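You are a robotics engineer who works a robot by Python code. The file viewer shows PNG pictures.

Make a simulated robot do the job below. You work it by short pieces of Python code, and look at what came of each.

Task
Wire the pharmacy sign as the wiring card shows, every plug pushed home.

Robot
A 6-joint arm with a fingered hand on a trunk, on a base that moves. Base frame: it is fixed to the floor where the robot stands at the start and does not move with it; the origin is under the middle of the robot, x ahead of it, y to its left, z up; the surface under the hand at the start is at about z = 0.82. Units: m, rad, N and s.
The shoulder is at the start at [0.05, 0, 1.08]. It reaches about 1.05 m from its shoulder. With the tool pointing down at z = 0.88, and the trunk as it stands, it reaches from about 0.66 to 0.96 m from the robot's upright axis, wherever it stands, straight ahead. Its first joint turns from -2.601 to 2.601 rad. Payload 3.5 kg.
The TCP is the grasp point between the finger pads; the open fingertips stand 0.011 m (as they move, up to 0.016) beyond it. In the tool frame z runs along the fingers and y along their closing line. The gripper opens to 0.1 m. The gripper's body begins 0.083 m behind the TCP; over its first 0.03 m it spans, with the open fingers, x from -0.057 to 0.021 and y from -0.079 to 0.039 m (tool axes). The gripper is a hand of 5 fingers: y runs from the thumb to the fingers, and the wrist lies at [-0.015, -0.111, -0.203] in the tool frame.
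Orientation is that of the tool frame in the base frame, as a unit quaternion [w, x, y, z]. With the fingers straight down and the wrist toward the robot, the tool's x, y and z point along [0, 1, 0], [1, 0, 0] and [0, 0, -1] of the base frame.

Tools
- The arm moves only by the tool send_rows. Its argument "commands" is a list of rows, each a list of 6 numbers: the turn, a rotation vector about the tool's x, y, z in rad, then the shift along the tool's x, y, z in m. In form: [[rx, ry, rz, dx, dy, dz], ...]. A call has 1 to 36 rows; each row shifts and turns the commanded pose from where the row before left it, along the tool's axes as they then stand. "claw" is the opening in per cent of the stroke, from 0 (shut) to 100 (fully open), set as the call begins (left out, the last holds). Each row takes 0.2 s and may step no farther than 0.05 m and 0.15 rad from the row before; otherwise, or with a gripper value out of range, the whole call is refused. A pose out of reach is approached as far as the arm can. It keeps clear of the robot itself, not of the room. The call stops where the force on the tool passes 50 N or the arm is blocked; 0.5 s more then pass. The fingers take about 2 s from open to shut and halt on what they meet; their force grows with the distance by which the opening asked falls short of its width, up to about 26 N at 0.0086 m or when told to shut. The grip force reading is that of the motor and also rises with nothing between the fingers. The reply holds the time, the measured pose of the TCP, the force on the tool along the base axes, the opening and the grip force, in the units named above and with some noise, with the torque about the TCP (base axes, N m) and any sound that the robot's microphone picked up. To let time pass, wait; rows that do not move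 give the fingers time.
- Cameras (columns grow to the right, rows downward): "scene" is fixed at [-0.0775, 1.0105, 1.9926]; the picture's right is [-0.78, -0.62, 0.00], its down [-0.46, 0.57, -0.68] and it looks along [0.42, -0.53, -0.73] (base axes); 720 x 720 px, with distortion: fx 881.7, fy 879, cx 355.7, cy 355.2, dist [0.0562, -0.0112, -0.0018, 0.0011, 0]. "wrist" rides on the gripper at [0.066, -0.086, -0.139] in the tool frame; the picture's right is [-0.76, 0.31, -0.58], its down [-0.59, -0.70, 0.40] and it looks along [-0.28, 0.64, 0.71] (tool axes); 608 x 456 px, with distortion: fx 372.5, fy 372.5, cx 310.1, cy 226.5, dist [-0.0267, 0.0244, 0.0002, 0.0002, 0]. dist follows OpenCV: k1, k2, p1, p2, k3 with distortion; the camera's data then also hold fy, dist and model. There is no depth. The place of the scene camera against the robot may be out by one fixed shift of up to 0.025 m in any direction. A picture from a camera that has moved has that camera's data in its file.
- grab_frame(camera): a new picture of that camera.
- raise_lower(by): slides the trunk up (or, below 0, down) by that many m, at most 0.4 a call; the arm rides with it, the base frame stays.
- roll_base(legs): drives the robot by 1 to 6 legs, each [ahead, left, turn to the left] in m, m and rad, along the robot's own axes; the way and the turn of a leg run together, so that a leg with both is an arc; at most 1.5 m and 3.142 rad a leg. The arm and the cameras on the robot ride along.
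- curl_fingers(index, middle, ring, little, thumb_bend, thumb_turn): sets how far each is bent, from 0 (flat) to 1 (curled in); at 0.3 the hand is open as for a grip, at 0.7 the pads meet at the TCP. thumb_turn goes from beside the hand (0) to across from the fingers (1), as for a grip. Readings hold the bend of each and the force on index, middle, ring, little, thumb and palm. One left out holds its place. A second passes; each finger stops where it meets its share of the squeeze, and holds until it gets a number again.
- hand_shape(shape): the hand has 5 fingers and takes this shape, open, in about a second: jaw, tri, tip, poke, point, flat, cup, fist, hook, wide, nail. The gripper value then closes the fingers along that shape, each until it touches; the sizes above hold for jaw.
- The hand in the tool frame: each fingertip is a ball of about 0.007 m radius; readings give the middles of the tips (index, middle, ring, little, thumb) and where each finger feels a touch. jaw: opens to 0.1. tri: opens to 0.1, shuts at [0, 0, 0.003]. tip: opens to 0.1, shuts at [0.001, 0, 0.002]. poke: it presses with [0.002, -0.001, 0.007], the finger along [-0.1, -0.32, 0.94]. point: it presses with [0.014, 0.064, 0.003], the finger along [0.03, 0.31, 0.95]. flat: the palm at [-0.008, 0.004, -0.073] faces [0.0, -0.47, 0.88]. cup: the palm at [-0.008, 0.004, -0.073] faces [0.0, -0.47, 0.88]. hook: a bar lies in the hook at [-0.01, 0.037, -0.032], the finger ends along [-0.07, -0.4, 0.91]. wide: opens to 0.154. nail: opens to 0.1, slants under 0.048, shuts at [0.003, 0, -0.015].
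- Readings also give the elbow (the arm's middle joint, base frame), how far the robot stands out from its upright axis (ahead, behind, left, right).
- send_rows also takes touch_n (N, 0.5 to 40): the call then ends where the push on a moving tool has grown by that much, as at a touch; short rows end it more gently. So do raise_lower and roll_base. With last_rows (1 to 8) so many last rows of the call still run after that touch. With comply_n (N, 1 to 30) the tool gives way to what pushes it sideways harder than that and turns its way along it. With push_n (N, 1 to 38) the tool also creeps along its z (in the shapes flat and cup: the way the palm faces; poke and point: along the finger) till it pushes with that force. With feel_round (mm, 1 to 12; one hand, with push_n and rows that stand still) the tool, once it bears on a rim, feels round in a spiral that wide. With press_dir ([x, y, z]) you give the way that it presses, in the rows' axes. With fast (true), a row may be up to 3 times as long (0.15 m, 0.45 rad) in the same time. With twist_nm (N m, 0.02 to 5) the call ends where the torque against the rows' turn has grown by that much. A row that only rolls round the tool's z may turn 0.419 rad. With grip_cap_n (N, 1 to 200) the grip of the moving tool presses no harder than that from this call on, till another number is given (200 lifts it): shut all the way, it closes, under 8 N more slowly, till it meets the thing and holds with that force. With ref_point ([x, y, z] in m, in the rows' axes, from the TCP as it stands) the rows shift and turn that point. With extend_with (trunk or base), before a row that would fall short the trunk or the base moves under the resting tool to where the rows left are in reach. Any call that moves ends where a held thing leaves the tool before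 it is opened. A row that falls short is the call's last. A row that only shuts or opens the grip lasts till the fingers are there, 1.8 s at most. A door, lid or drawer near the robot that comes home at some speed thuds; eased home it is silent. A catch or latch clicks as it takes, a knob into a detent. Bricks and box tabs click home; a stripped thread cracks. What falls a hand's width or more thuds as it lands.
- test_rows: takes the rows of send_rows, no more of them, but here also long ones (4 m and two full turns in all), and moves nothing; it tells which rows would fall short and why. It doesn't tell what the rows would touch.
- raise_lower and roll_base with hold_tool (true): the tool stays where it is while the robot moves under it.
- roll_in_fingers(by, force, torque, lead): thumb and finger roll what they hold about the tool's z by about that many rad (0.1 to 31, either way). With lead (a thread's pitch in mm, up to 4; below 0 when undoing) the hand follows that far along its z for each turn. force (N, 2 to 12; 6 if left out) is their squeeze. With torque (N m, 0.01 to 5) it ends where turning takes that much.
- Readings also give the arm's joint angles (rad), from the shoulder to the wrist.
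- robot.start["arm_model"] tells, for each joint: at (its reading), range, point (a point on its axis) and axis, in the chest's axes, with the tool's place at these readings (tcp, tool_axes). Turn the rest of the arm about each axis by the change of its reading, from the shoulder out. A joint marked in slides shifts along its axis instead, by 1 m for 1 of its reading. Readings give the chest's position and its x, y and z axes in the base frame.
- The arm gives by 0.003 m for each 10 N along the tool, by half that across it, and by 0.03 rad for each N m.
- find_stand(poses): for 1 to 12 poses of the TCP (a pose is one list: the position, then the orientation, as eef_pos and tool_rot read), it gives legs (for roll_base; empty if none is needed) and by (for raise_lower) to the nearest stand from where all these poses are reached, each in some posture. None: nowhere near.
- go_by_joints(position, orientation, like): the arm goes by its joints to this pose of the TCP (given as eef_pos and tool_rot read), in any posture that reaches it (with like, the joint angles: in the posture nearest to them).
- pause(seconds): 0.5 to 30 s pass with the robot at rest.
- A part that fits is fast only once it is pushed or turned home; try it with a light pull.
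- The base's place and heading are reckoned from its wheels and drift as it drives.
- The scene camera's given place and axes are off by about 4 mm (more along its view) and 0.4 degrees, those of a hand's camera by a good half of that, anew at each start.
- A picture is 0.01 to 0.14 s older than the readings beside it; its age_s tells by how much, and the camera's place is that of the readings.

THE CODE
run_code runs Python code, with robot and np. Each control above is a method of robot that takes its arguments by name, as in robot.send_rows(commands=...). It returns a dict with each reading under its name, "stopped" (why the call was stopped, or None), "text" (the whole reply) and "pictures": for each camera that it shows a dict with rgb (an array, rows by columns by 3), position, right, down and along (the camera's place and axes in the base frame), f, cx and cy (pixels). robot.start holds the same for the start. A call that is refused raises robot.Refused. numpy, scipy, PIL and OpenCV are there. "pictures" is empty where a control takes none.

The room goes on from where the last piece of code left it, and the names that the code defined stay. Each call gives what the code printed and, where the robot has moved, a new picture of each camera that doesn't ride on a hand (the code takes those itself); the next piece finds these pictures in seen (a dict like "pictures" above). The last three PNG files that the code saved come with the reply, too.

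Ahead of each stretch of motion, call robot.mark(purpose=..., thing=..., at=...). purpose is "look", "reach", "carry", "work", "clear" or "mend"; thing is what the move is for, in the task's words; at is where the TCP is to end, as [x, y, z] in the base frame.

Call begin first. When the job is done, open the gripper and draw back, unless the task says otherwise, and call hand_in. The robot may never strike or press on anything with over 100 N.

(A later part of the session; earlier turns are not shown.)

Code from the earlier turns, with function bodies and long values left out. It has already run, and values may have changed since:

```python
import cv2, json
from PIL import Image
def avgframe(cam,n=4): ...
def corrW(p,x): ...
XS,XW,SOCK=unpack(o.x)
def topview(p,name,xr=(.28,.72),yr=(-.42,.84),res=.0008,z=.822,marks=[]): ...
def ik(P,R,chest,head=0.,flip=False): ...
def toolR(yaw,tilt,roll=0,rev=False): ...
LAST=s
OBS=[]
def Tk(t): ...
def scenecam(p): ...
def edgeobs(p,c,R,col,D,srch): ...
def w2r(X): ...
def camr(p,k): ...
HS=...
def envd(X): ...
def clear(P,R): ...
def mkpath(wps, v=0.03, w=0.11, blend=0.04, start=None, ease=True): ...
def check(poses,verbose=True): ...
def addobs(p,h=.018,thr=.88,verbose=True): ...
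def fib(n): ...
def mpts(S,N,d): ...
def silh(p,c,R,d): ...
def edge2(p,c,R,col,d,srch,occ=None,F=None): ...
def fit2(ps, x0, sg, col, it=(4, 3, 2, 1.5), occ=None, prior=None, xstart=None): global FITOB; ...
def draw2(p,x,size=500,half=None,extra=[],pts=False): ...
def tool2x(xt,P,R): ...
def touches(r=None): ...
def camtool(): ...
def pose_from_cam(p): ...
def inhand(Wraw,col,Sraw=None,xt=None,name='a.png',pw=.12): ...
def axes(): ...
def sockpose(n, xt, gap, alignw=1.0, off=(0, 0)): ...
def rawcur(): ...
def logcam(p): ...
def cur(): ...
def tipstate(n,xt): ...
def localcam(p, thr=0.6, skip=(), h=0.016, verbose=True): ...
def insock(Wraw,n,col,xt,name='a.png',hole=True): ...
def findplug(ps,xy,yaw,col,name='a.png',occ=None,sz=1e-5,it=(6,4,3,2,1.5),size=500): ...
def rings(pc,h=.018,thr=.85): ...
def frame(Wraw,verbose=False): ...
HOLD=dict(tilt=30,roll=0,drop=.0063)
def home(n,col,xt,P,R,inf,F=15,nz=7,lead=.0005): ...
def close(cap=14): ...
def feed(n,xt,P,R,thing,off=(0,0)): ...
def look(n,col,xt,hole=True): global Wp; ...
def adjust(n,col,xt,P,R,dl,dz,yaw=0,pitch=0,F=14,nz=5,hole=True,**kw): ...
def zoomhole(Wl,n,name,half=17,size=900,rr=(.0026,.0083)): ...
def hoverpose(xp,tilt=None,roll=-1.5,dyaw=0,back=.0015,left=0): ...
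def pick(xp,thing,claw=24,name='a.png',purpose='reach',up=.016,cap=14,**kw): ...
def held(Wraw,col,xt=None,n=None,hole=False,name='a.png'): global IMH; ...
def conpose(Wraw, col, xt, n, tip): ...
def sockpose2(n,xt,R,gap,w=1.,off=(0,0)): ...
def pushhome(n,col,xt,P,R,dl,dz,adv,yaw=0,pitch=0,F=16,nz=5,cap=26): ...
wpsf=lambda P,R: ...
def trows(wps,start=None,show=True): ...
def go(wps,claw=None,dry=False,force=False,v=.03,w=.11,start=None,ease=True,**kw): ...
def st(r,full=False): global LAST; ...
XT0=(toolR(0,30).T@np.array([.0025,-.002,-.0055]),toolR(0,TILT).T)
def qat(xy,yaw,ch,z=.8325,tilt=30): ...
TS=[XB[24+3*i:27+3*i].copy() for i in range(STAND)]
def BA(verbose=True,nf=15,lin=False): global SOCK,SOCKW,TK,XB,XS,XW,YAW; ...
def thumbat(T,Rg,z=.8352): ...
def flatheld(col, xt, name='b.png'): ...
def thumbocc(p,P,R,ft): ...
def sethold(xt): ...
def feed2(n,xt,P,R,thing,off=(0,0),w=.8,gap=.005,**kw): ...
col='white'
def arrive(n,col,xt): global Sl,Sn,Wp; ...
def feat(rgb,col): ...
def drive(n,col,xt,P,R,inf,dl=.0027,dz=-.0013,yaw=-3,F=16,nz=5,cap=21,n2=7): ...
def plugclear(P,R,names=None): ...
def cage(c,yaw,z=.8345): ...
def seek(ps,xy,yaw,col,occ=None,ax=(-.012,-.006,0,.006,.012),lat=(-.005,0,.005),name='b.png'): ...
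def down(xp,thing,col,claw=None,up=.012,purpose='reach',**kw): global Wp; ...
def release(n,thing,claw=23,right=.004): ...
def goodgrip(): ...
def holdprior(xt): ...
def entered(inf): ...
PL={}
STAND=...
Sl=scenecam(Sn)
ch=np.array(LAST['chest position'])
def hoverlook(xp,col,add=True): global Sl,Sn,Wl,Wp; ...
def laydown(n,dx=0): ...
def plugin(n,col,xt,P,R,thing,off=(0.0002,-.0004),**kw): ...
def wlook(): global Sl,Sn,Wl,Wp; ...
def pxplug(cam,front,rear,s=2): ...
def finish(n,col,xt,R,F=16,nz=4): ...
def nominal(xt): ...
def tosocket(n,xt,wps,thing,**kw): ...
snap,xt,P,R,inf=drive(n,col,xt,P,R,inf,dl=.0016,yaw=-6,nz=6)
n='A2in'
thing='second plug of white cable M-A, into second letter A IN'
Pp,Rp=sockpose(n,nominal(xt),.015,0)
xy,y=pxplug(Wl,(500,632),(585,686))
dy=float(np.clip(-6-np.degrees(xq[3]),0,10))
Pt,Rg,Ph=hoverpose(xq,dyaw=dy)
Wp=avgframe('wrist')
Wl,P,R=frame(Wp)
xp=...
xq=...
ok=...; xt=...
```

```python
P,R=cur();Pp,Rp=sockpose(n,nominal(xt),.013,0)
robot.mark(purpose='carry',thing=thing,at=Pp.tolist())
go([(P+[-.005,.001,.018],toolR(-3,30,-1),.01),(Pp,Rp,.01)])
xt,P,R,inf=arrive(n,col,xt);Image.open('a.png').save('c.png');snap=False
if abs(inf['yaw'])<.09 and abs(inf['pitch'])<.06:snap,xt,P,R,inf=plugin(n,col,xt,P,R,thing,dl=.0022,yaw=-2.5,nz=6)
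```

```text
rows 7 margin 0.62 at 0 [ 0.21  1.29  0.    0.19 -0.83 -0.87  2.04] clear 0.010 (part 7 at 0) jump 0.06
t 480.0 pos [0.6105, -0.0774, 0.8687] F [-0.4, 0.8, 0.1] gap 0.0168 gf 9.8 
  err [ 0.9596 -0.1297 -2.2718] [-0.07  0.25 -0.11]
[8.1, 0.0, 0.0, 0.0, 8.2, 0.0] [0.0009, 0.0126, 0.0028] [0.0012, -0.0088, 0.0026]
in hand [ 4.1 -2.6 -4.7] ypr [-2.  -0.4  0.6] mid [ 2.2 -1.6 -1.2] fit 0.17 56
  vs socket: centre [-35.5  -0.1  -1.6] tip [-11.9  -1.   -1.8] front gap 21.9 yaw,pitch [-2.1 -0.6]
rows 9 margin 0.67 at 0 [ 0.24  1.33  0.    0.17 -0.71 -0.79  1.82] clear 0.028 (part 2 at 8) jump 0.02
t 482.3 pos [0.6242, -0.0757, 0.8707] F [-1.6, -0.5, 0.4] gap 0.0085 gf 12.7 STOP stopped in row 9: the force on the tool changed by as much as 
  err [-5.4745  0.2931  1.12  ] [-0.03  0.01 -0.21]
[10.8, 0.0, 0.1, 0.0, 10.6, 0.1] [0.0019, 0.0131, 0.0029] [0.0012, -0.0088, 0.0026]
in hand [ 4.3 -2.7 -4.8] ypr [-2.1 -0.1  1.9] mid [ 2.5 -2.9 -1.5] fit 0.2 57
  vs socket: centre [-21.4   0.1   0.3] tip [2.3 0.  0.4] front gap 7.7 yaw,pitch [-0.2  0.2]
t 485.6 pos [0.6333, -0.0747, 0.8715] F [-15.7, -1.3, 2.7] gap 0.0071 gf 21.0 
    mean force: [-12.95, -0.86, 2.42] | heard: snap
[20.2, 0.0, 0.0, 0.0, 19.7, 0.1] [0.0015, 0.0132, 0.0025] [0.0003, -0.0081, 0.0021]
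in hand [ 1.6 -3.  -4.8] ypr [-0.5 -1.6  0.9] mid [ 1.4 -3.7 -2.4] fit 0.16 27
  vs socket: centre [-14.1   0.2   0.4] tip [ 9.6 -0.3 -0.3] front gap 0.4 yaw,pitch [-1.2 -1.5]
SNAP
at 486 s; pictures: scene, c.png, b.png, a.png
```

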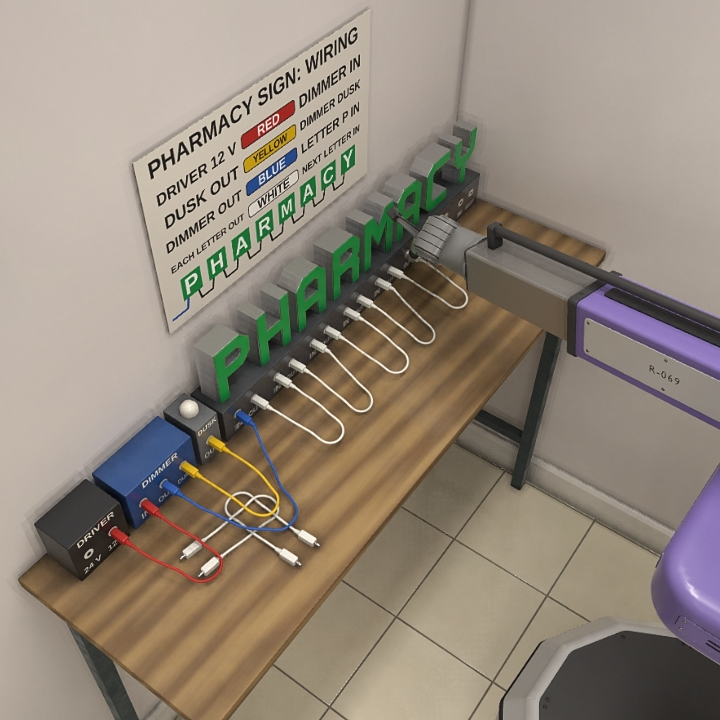

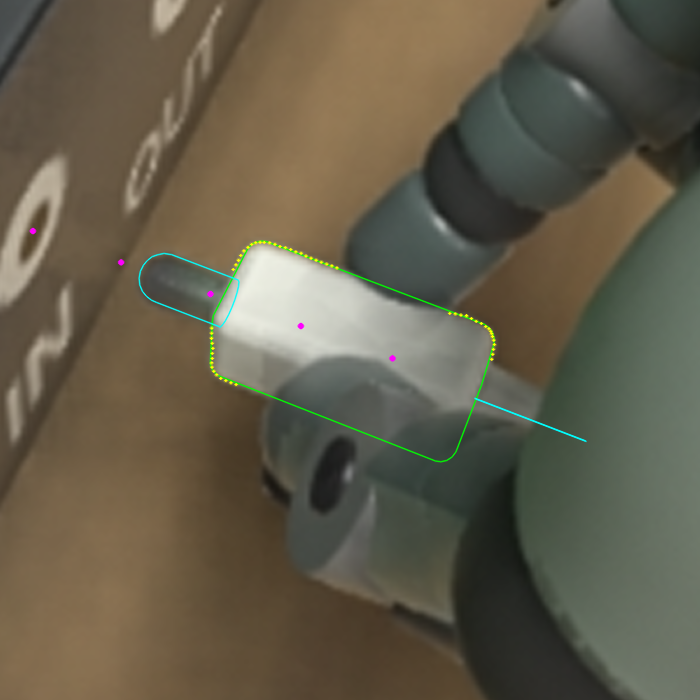

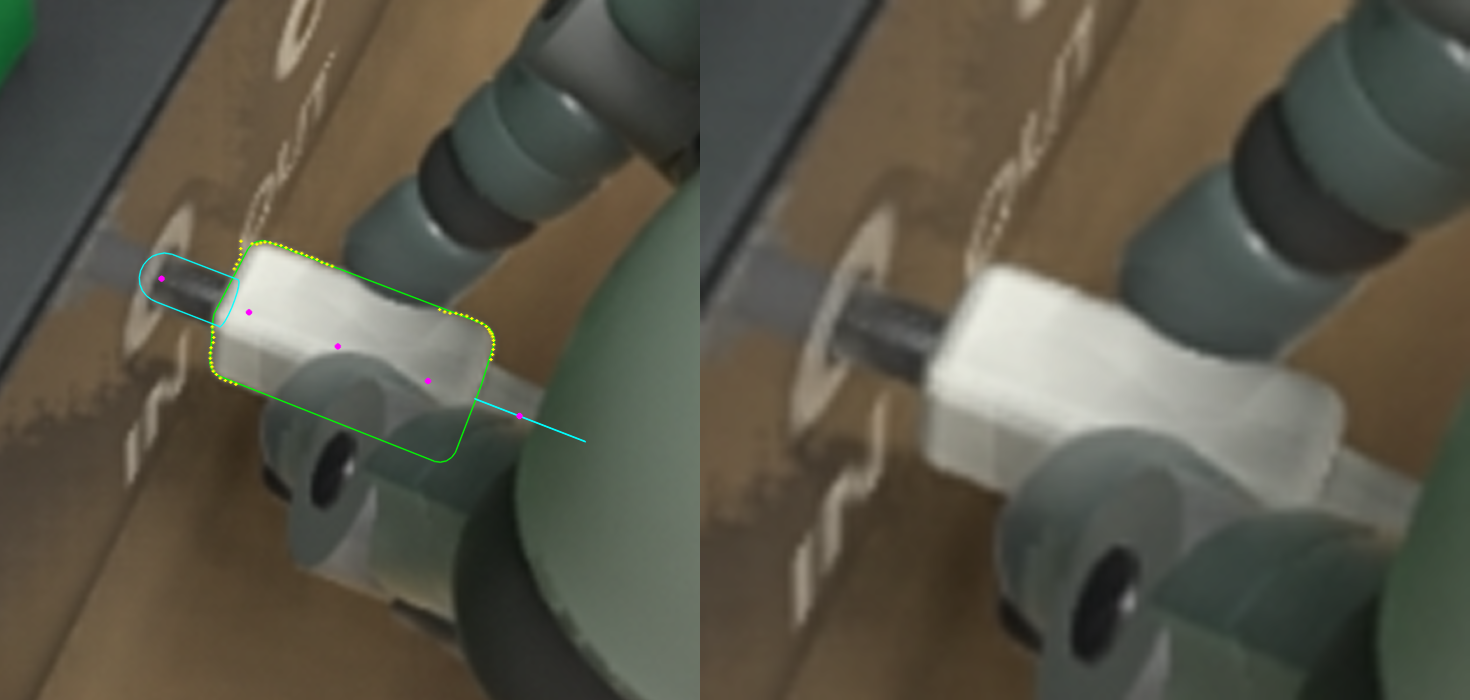

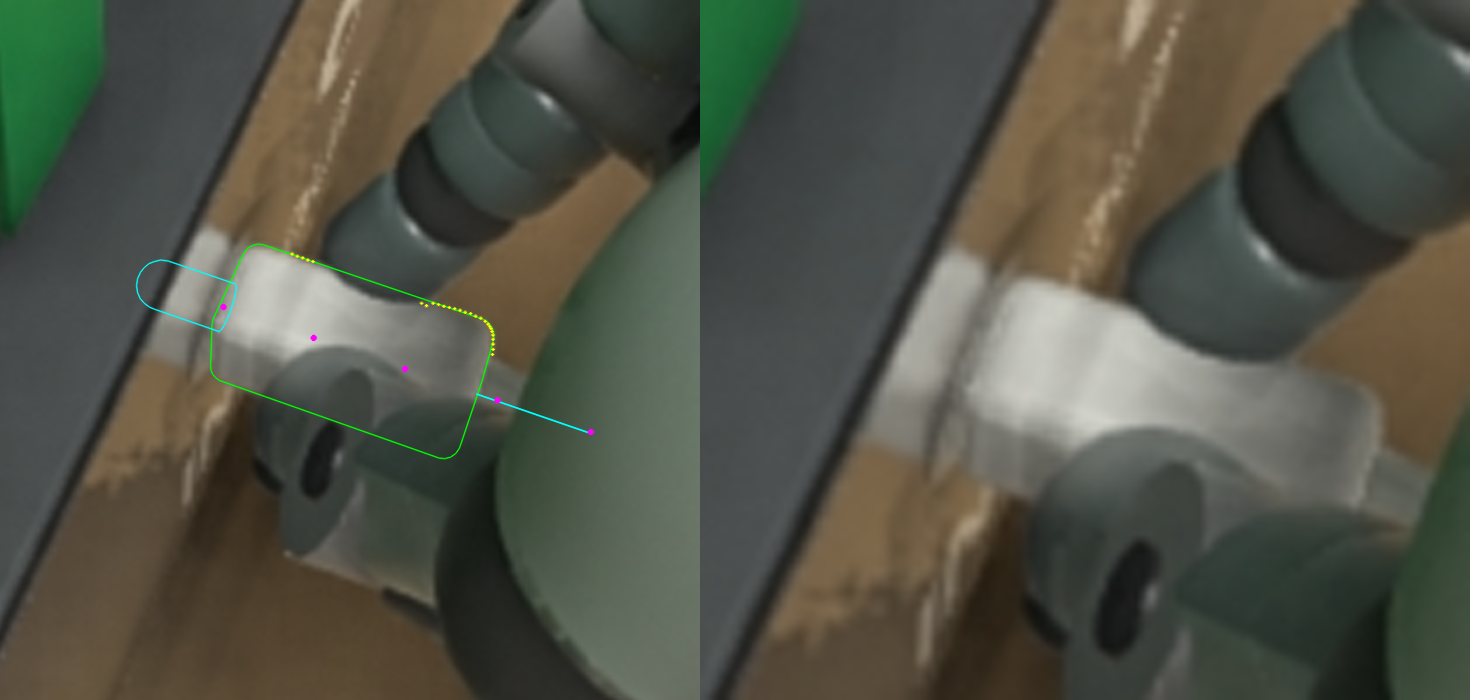

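```python
for i,o in enumerate(OBS):
    if o['k']<3:print(i,o['k'],o['p']['position'].round(3),o['p']['along'].round(2))
o=[o for o in OBS if o['k']==2 and o['p']['position'][0]<.42][0]['p']
Image.fromarray(cv2.resize(np.ascontiguousarray(o['rgb'][200:456,0:260]),None,fx=4.2,fy=4.2,interpolation=cv2.INTER_LANCZOS4)).save('a.png')
Sn=avgframe('scene',10);Sl=scenecam(Sn);topview(Sl,'b.png',xr=(.34,.64),yr=(.40,.70),res=.0003)
```

```text
0 0 [ 0.35  -0.193  1.355] [ 0.64 -0.28 -0.71]
1 1 [0.223 0.133 1.464] [ 0.64 -0.28 -0.71]
2 1 [ 0.444 -0.2    1.024] [ 0.51 -0.4  -0.76]
3 1 [0.561 0.706 1.024] [ 0.14 -0.64 -0.76]
4 1 [0.388 0.717 1.018] [ 0.65 -0.05 -0.76]
5 1 [0.56  0.766 1.021] [ 0.13 -0.64 -0.76]
6 1 [0.547 0.618 1.043] [ 0.14 -0.64 -0.76]
7 1 [0.565 0.62  1.023] [ 0.13 -0.64 -0.76]
8 1 [0.57  0.497 1.015] [-0.24 -0.62 -0.74]
9 1 [0.564 0.562 1.023] [ 0.13 -0.64 -0.76]
10 1 [0.441 0.193 1.028] [ 0.34  0.58 -0.74]
11 1 [0.566 0.662 1.023] [ 0.13 -0.64 -0.76]
12 2 [0.53  0.543 1.088] [-0.17 -0.63 -0.76]
13 2 [0.377 0.463 1.014] [ 0.64 -0.21 -0.74]
14 2 [0.585 0.492 1.023] [ 0.06 -0.65 -0.76]
15 2 [0.486 0.351 1.013] [ 0.6  -0.29 -0.74]
16 2 [0.577 0.391 1.024] [ 0.13 -0.63 -0.76]
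17 2 [0.457 0.335 1.019] [ 0.67 -0.   -0.74]
18 2 [0.575 0.445 1.022] [ 0.14 -0.64 -0.76]
19 2 [0.583 0.348 1.024] [ 0.12 -0.64 -0.76]
20 2 [0.443 0.235 1.014] [ 0.42 -0.53 -0.74]
21 2 [0.588 0.29  1.022] [ 0.09 -0.65 -0.76]
at 486 s; pictures: a.png, b.png
```

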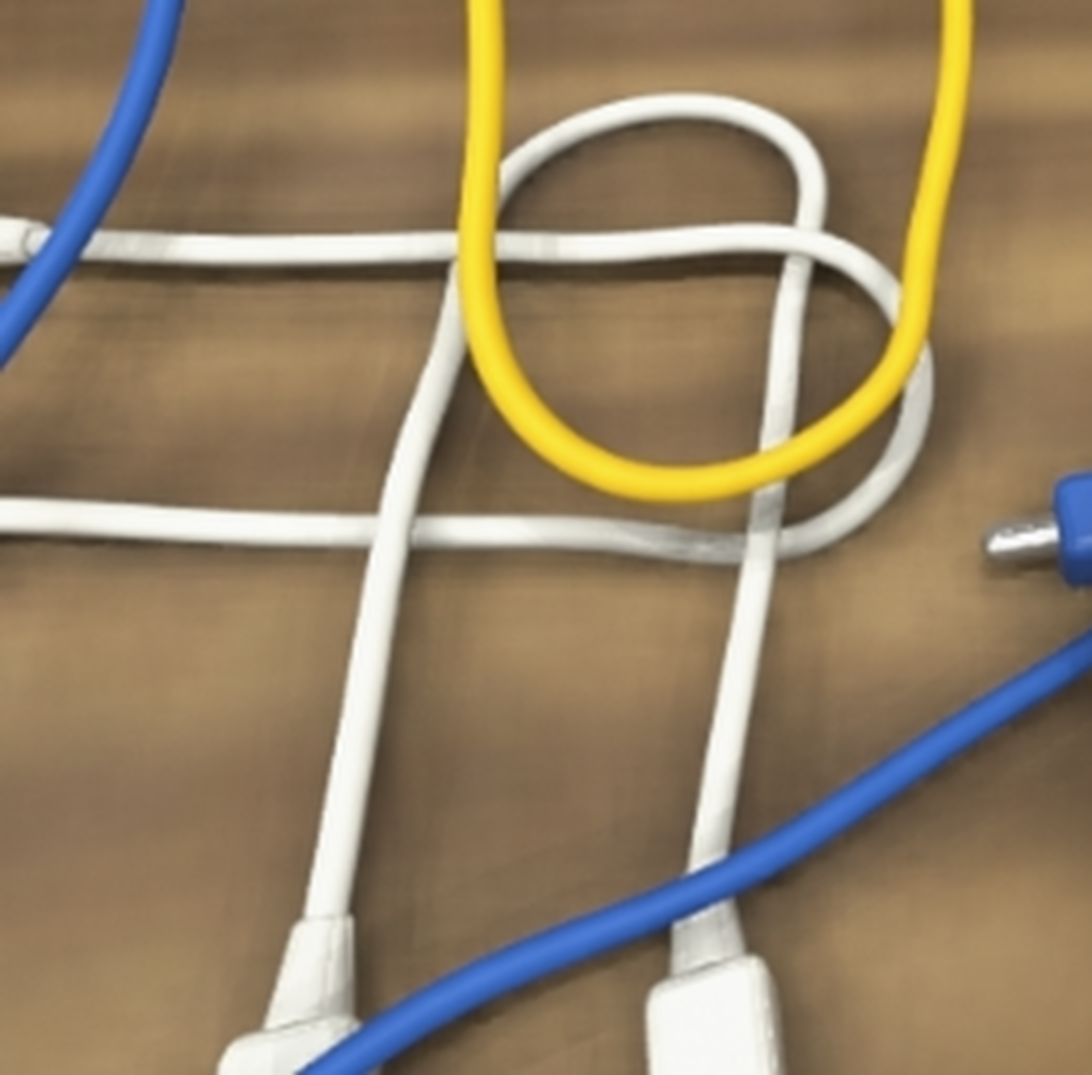

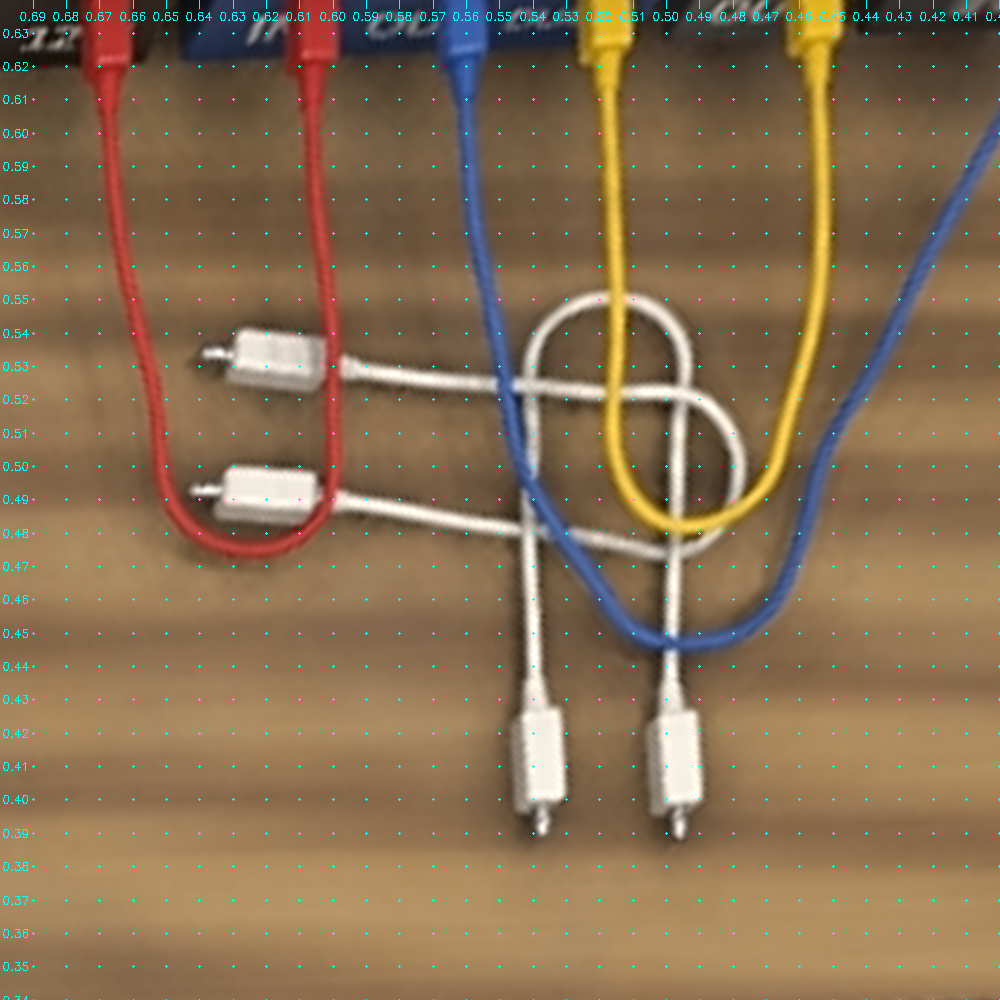

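```python
for k in('C1','C2','B1','B2'):PL[k]=seek([Sl],PL[k][:2],np.degrees(PL[k][3]),'white',ax=(-.003,0,.003),lat=(-.003,0,.003),name=None)
Pt,Rg,Ph=hoverpose(PL['C2']);Ph=Ph+[-.008,0,.012];P,R=cur()
wps=[(P+[-.022,-.004,.036],R,.02),(np.array([.555,0.03,.935]),toolR(42,30),.04),(np.array([.52,.21,.94]),toolR(95,30),.04),(np.array([.47,.40,.925]),toolR(148,30),.04),(Ph,Rg,.025)]
if go(wps,dry=True,w=.14):
    release('A2in',thing);thing='first plug of white cable A-C'
    robot.mark(purpose='reach',thing=thing,at=Pt.tolist())
    go(wps,claw=27,w=.14);xp=hoverlook(PL['C2'],col)
```

```text
plug [0.4108 0.54   0.8258] yaw 183.0 0.12 46
plug [0.4098 0.4993 0.8258] yaw 184.1 0.13 45
plug [0.5301 0.6182 0.8258] yaw 82.7 0.09 48
plug [0.4898 0.6217 0.8258] yaw 86.2 0.14 48
rows 28 margin 0.27 at 10 [ 0.25  1.41  0.    0.05  0.39 -0.67  0.22] clear 0.023 (part 2 at 0) jump 0.25
TEST(step 1): would fall short: row 26, 27, 28 (row 26: the arm would meet the robot's body; short by 0.012 m and 0.07 rad; no clear posture reaches the last pose from here; it does with the base 0.071 m ahead and -0.071 to the left; it does with the tool turned by [0.175, -0.175, -0.087] rad about the base axes; with extend_with the robot looks for a place from which the rows are in reach)
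at 486 s; pictures: scene
```

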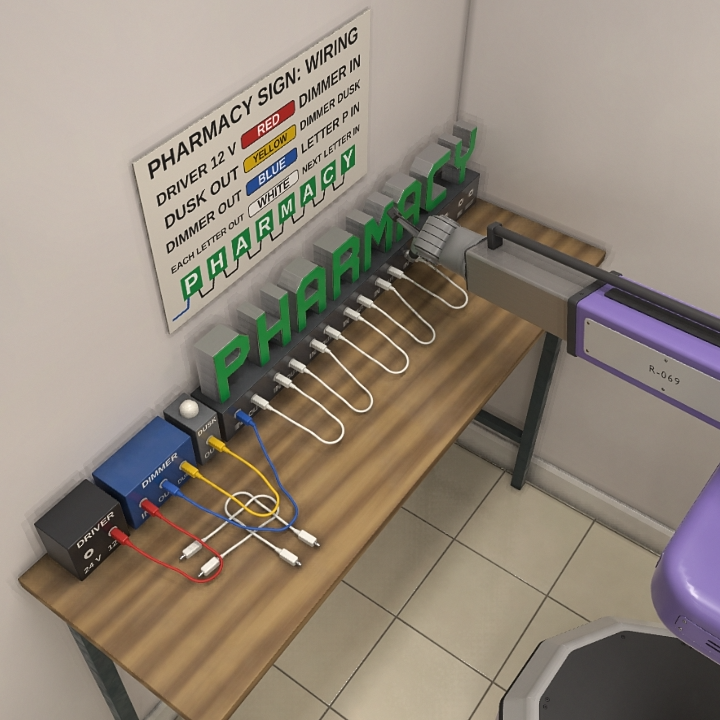

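```python
def reach(P1,R1,via=wps[:4]):
    t=trows([(w[0],w[1]) for w in via]+[(P1,R1)],cur(),False)['text'].split('\n')[0];return 'ok' if 'every row is in reach' in t else t[:110]
for y in (168,172,176,180):
    dy=y-np.degrees(PL['C2'][3]);Pt,Rg,Ph=hoverpose(PL['C2'],dyaw=dy)
    print(y,'pick',reach(Pt,Rg),ik(Pt,Rg,ch).round(2));print('   hover',reach(Ph+[-.008,0,.006],Rg));print('   out',reach(np.array([.28,.51,.88]),Rg))
```

```text
168 pick ok [-0.29  1.29  0.    0.19  0.84 -1.43 -1.09]
   hover ok
   out ok
172 pick ok [-0.29  1.29  0.    0.21  0.82 -1.48 -1.13]
   hover ok
   out ok
176 pick ok [-0.3   1.29  0.    0.22  0.81 -1.53 -1.16]
   hover ok
   out ok
180 pick would fall short: row 5 (row 5: the arm would meet the robot's body; short by 0.011 m and 0.035 rad; the last  [-0.31  1.3   0.    0.23  0.79 -1.58 -1.2 ]
   hover would fall short: row 5 (row 5: the arm would meet the robot's body; short by 0.018 m and 0.087 rad; no clear 
   out ok
at 486 s; pictures: scene
```

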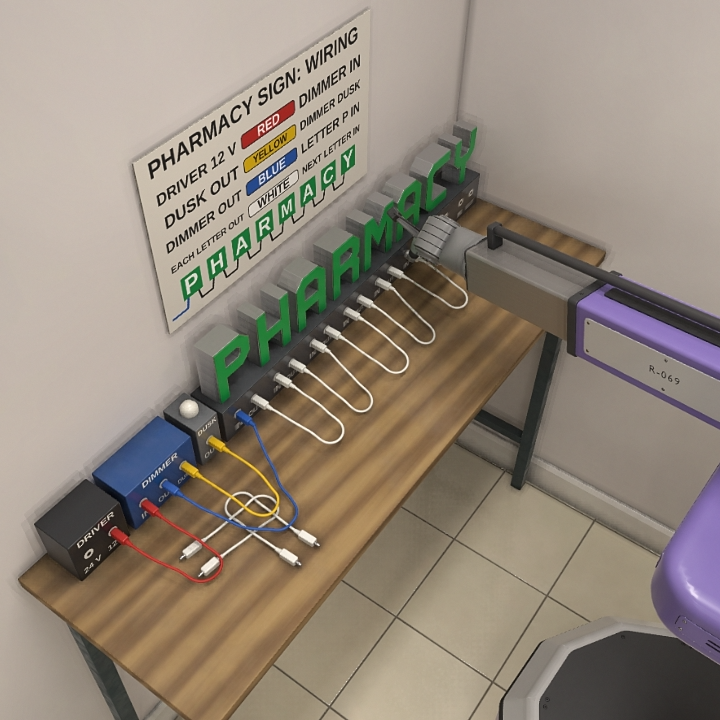

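```python
Pt,Rg,Ph=hoverpose(PL['C2'],dyaw=-10);Ph=Ph+[-.010,0,.006]
wps=wps[:3]+[(np.array([.47,.40,.925]),toolR(143,30),.04),(Ph,Rg,.025)]
if go(wps,dry=True,w=.14):
    release('A2in',thing);thing='first plug of white cable A-C'
    robot.mark(purpose='reach',thing=thing,at=Pt.tolist())
    go(wps,claw=27,w=.14);xp=hoverlook(PL['C2'],col)
```

```text
rows 27 margin 0.27 at 10 [ 0.25  1.41  0.    0.05  0.41 -0.68  0.19] clear 0.023 (part 2 at 0) jump 0.25
t 486.9 pos [0.6346, -0.0785, 0.8672] F [0.1, 0.7, -0.6] gap 0.0254 gf 0.0 
[-0.0007, 0.0188, 0.0041] [0.0004, -0.0199, 0.0031] [0.0, 0.0, 0.0, 0.0, 0.1, 0.1]
rows 27 margin 0.26 at 10 [ 0.25  1.41  0.    0.05  0.4  -0.68  0.2 ] clear 0.024 (part 2 at 0) jump 0.25
t 493.6 pos [0.4321, 0.4923, 0.8655] F [0.0, 0.2, 0.9] gap 0.0246 gf 0.1 
  err [ 0.1564 -0.7394 -2.0165] [-0.39 -0.37 -0.29]
plug [0.4101 0.5004 0.8258] yaw 184.1 0.23 92
at 494 s; pictures: scene, c.png, a.png
```

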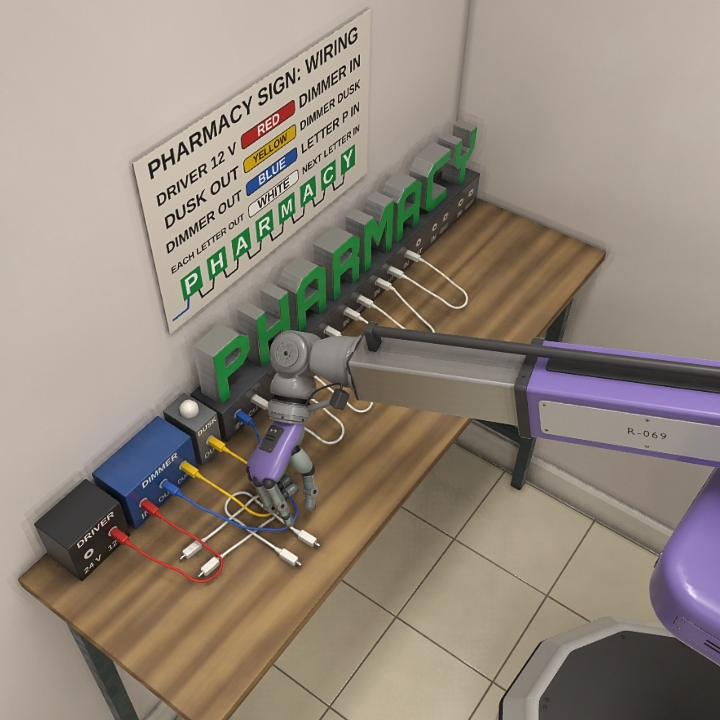

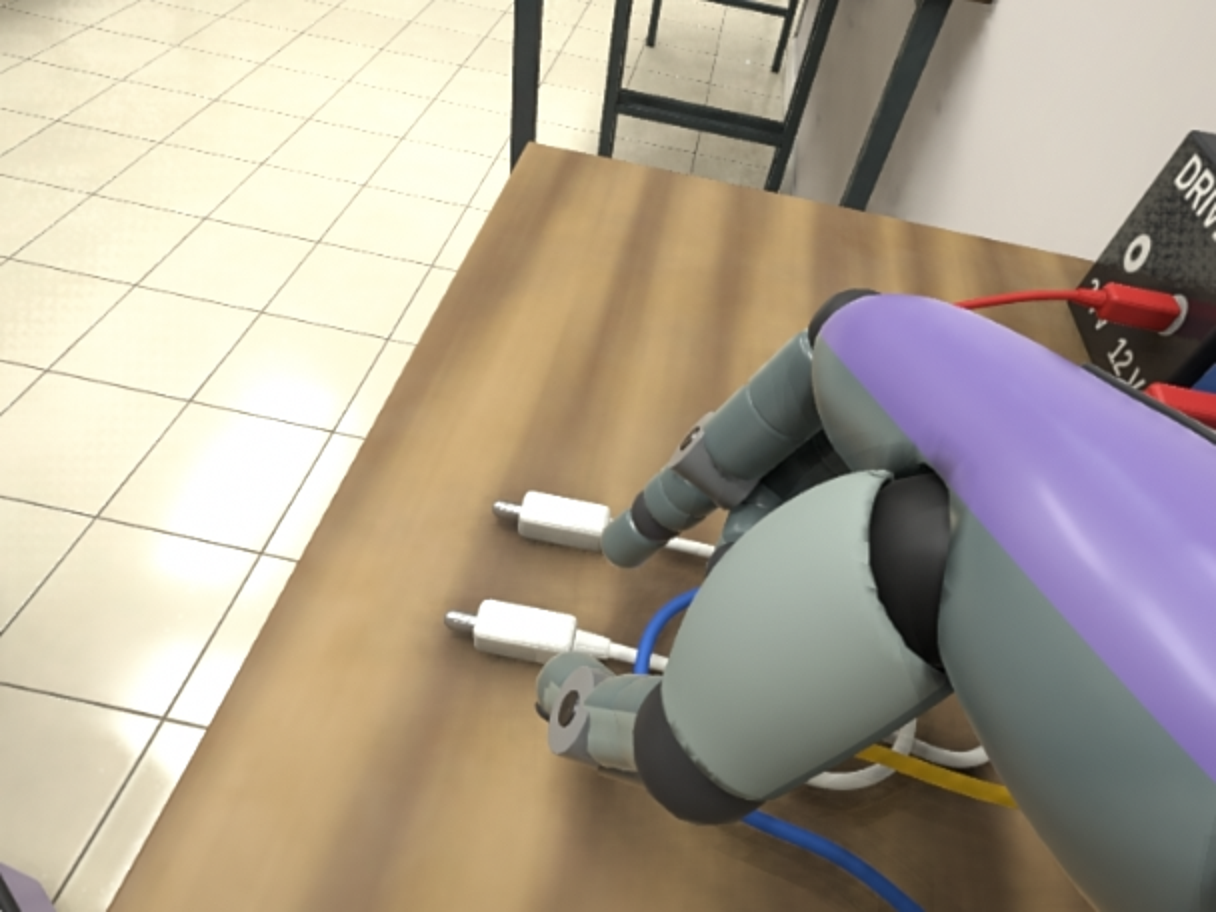

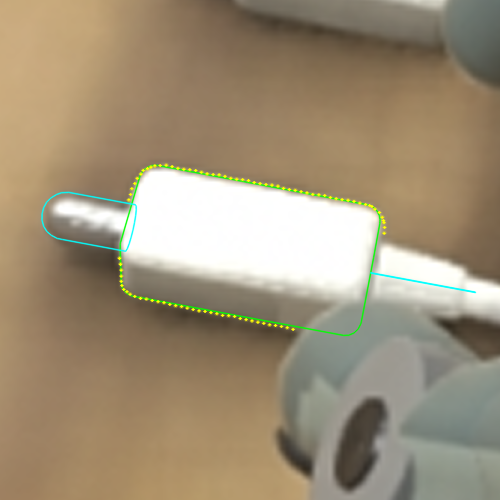

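```python
ok,xq=down(xp,thing,col,up=.018,back=.0015,left=.0008,dyaw=-10)
if ok:
    ok=close(21);xt=flatheld(col,XT0,'a.png');holdprior(xt);print(goodgrip())
```

```text
rows 13 margin 0.47 at 0 [-0.28  1.34  0.    0.21  0.81 -1.54 -1.12] clear 0.003 (part 7 at 12) jump 0.01
t 496.7 pos [0.4138, 0.5015, 0.8329] F [-0.1, 0.7, 0.7] gap 0.0254 gf 0.1 STOP stopped in row 13: the force on the tool changed by as much as
  err [ 1.0914 -0.1584  5.3566] [-0.12 -0.01  0.18]
plug [0.4104 0.4992 0.8258] yaw 183.4 0.15 110
z 0.8325 hand off [-0.8 -1.1 -0.6] dyaw -0.7 [0.0, 0.0, 0.0, 0.1, 0.8, 0.0] [-0.0002, 0.0202, 0.0034] [0.0002, -0.0211, 0.0033]
t 500.3 pos [0.4133, 0.5013, 0.8328] F [-0.7, -0.7, 2.7] gap 0.0145 gf 21.4 
[16.3, 0.0, 0.0, 0.0, 16.8, 0.1] [0.0128, 0.01, 0.0029] [-0.005, 0.0014, -0.0003]
flat in hand [ 2.9 -5.7 -6.4] ypr [9.9 0.1 1.5] z 0.8265 0.53 25
True
at 501 s; pictures: scene, b.png, a.png
```

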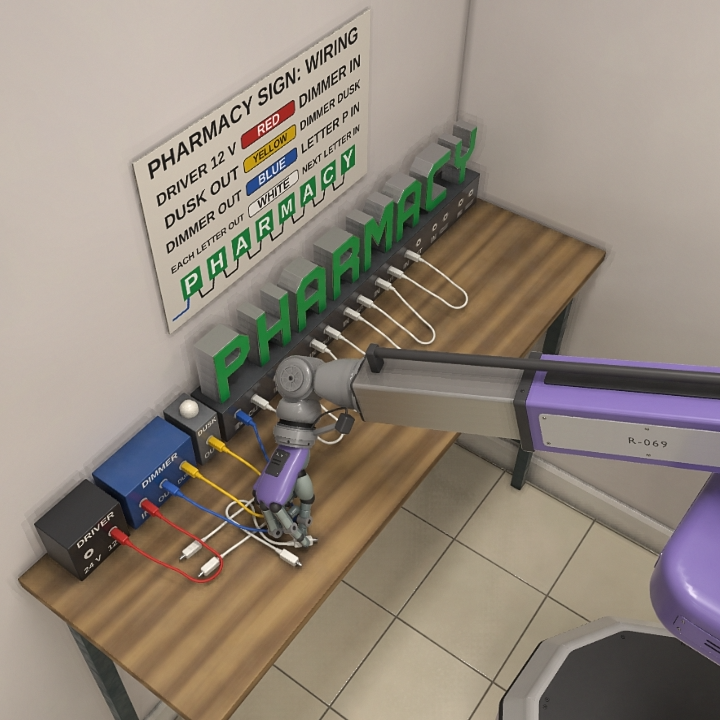

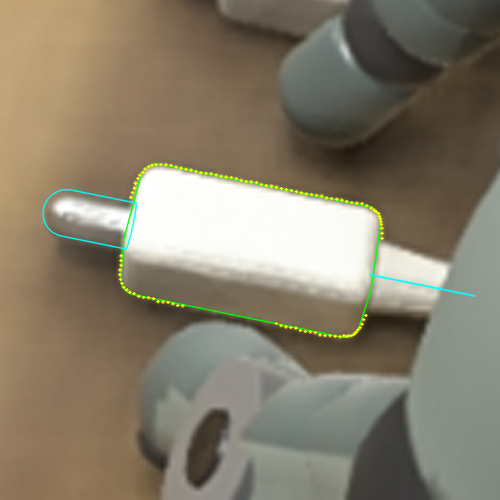

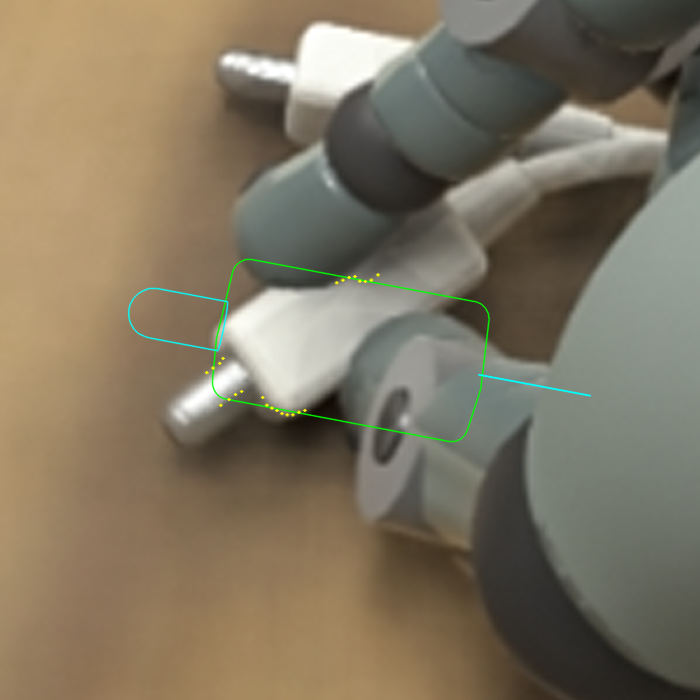

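```python
P,R=cur()
robot.mark(purpose='mend',thing=thing+' (pinch it anew)',at=(P+[0,0,.002]).tolist())
st(robot.send_rows(commands=[[0,0,0,*(R.T@[0,0,.002])]]+[[0]*6]*4,claw=32));print(LAST['finger forces'],LAST['fingertips'][0],LAST['fingertips'][4])
P,R=wlook()
```

```text
t 502.8 pos [0.4146, 0.5001, 0.8338] F [0.0, 0.6, 0.1] gap 0.0361 gf 0.0 
    mean force: [0.15, 0.14, 0.83]
[0.0, 0.0, 0.1, 0.1, 0.0, 0.0] [-0.0002, 0.0223, 0.0049] [0.0, -0.0255, 0.002]
at 503 s; pictures: scene, c.png
```

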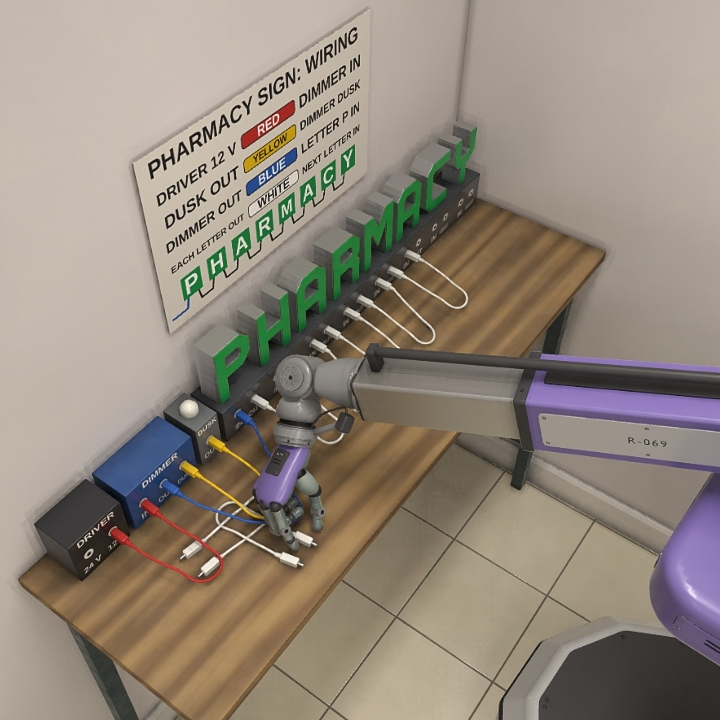

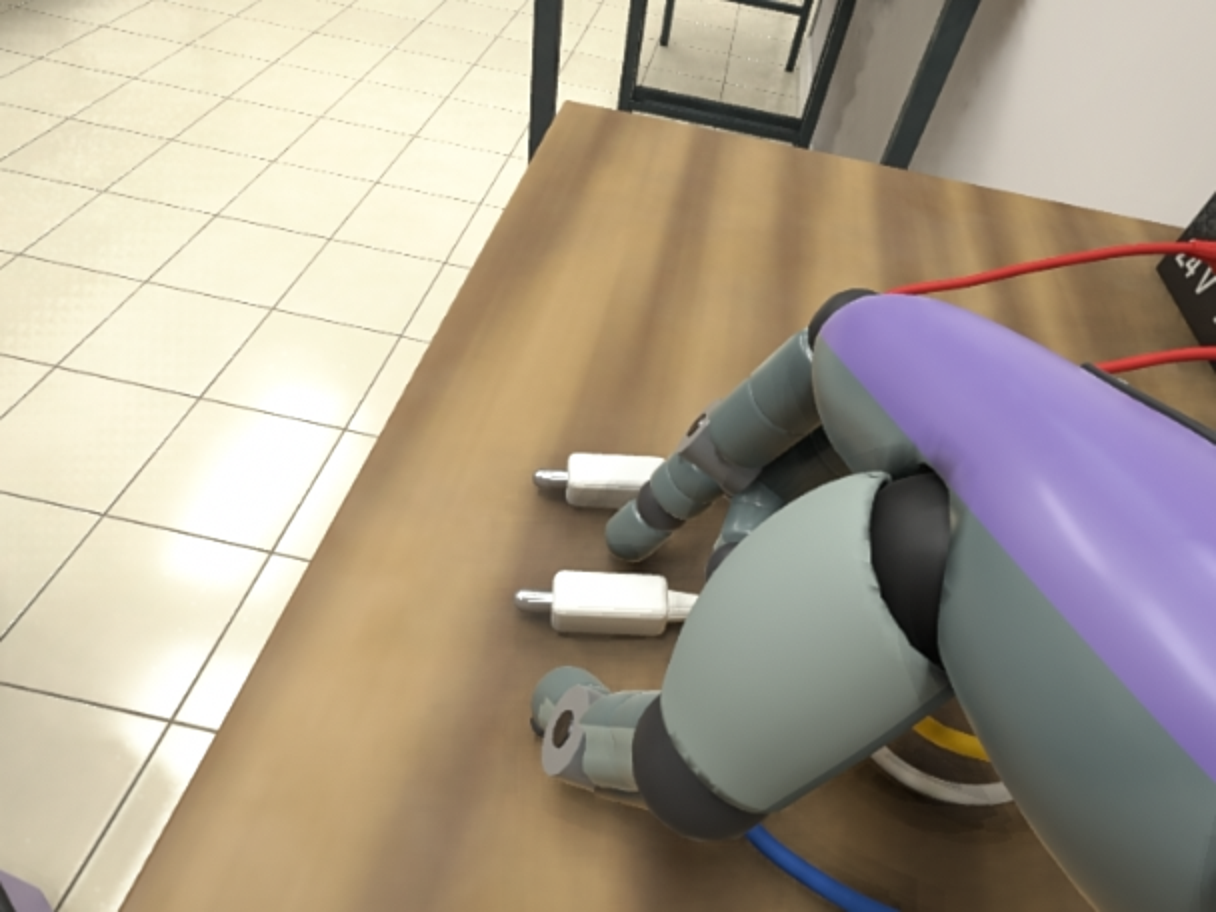

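```python
xy,y=pxplug(Wl,(553,603),(667,603));y%=360
xq=seek([Wl],xy,y,col,[thumbocc(Wl,P,R,LAST['fingertips'])],ax=(-.003,0,.003),lat=(-.003,0,.003),name='a.png')
topview(Sl,'b.png',xr=(.34,.64),yr=(.40,.70),res=.0003)
ch=np.array(LAST['chest position']);start=cur()
def okshift(Pq,Rq_,s):
    t=trows([(Pq-np.r_[s,0],Rq_)],start,False)['text'].split('\n')[0];return 'every row is in reach' in t
need=[(PL['B2'][:2],86,.833),(PL['B1'][:2],83,.833),((.645,-.275),0,.87),((.635,-.118),0,.87),((.535,-.21),40,.833),((.51,-.22),40,.862),((.54,-.28),40,.833),((.56,.1),60,1.2),((.53,.3),100,1.2)]
for s in [(0,-.10),(0,-.15),(.04,-.10),(.04,-.15),(.07,-.12),(.07,-.17)]:
    ys=[y for y in (184,188,192,196) if okshift(hoverpose(xq,dyaw=y-np.degrees(xq[3]))[0]+[0,0,.01],toolR(y,30,-1.5),s)]
    print(s,ys,np.array([qat(xy,y,ch+np.r_[s,0],z=z)[1] for xy,y,z in need]))
```

```text
plug [0.4137 0.5064 0.8258] yaw 193.2 0.16 124
(0, -0.1) [184] [0.63 0.51 0.5  0.68 0.59 0.47 0.61 0.38 0.53]
(0, -0.15) [184, 188] [0.48 0.35 0.58 0.68 0.48 0.35 0.6  0.39 0.54]
(0.04, -0.1) [184, 188] [0.62 0.63 0.68 0.66 0.43 0.31 0.59 0.2  0.39]
(0.04, -0.15) [184, 188, 192] [0.61 0.48 0.68 0.66 0.31 0.18 0.5  0.2  0.44]
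(0.07, -0.12) [184, 188] [0.61 0.63 0.67 0.57 0.26 0.14 0.46 0.05 0.27]
(0.07, -0.17) [184, 188, 192] [0.63 0.51 0.66 0.55 0.15 0.01 0.33 0.06 0.33]
at 503 s; pictures: scene, a.png, b.png
```

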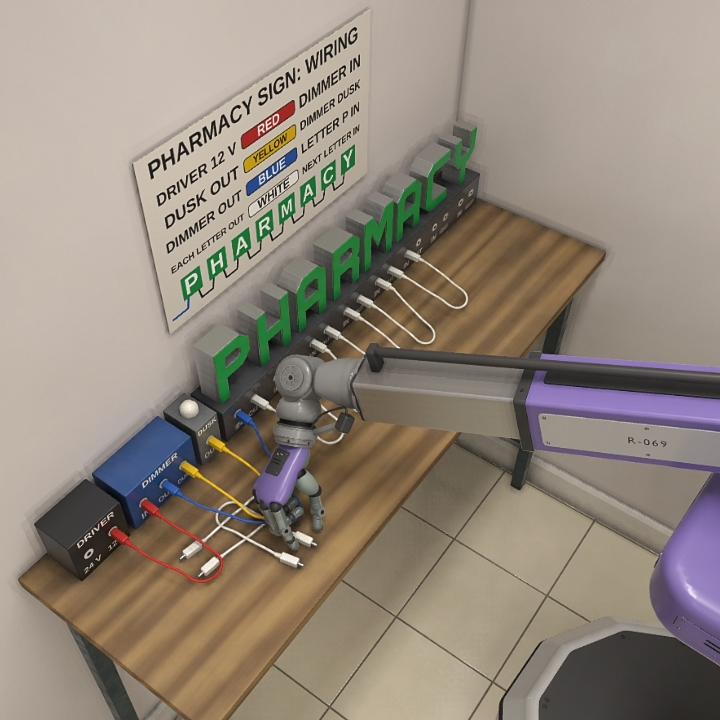

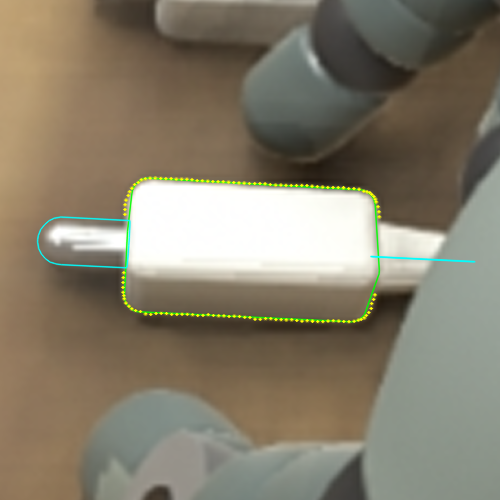

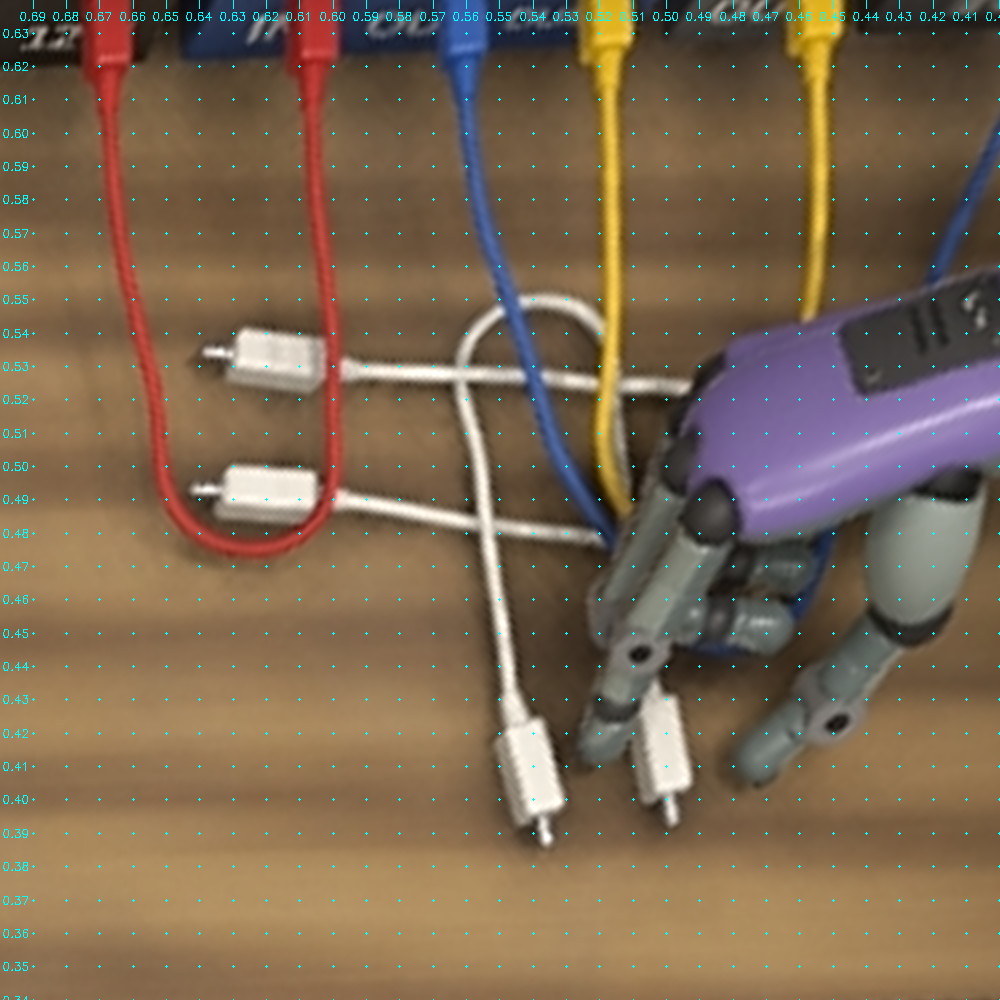

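```python
P,R=cur()
go([(P+[.002,.003,.02],R,.008)],claw=27,ease=False)
r=st(robot.roll_base(legs=[[.04,-.155,0]],hold_tool=True));print(LAST['robot x, y, heading'],LAST['chest position']);ch=np.array(LAST['chest position'])
STAND+=1;TS.append(TS[-1].copy())
Wp=avgframe('wrist');Wl=corrW(Wp,XW);P,R=cur();Image.fromarray(Wp['rgb']).resize((1216,912),Image.BICUBIC).save('c.png')
xp=seek([Wl],xq[:2],np.degrees(xq[3]),col,[thumbocc(Wl,P,R,LAST['fingertips'])],ax=(-.004,0,.004),lat=(-.004,0,.004),name='a.png')
print(xp[:2]-xq[:2])
for dy in (0,-1,-2,-3):
    Pt,Rg,_=hoverpose(xp,dyaw=dy);print(dy,go([(Pt+[0,0,.016],Rg,.006),(Pt,Rg,.003)],w=.07,ease=False,dry=True))
```

```text
rows 3 margin 0.48 at 2 [-0.3   1.32  0.    0.21  0.81 -1.53 -1.12] clear 0.016 (part 7 at 0) jump 0.01
t 503.9 pos [0.4166, 0.5037, 0.8534] F [-0.6, -0.3, 0.7] gap 0.026 gf 0.1 
  err [-1.9197 -2.6694  0.5335] [-0.11  0.01  0.  ]
t 507.6 pos [0.4165, 0.5051, 0.8533] F [0.1, -0.2, 0.5] gap 0.0241 gf 0.0 
[-0.1336, 0.0218, 0.001] [-0.1314, 0.0269, 1.189]
plug [0.4136 0.5064 0.8258] yaw 193.2 0.06 62
[-0.0001  0.    ]
rows 11 margin 0.20 at 10 [-0.56  1.32  0.    0.29  0.8  -1.58 -1.18] clear 0.009 (part 7 at 10) jump 0.05
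0 True
rows 10 margin 0.21 at 9 [-0.55  1.32  0.    0.29  0.8  -1.57 -1.17] clear 0.009 (part 7 at 9) jump 0.05
-1 True
rows 10 margin 0.22 at 9 [-0.55  1.32  0.    0.29  0.8  -1.56 -1.16] clear 0.009 (part 7 at 9) jump 0.05
-2 True
rows 10 margin 0.23 at 9 [-0.55  1.32  0.    0.28  0.81 -1.54 -1.15] clear 0.009 (part 7 at 9) jump 0.05
-3 True
at 508 s; pictures: scene, c.png, a.png
```

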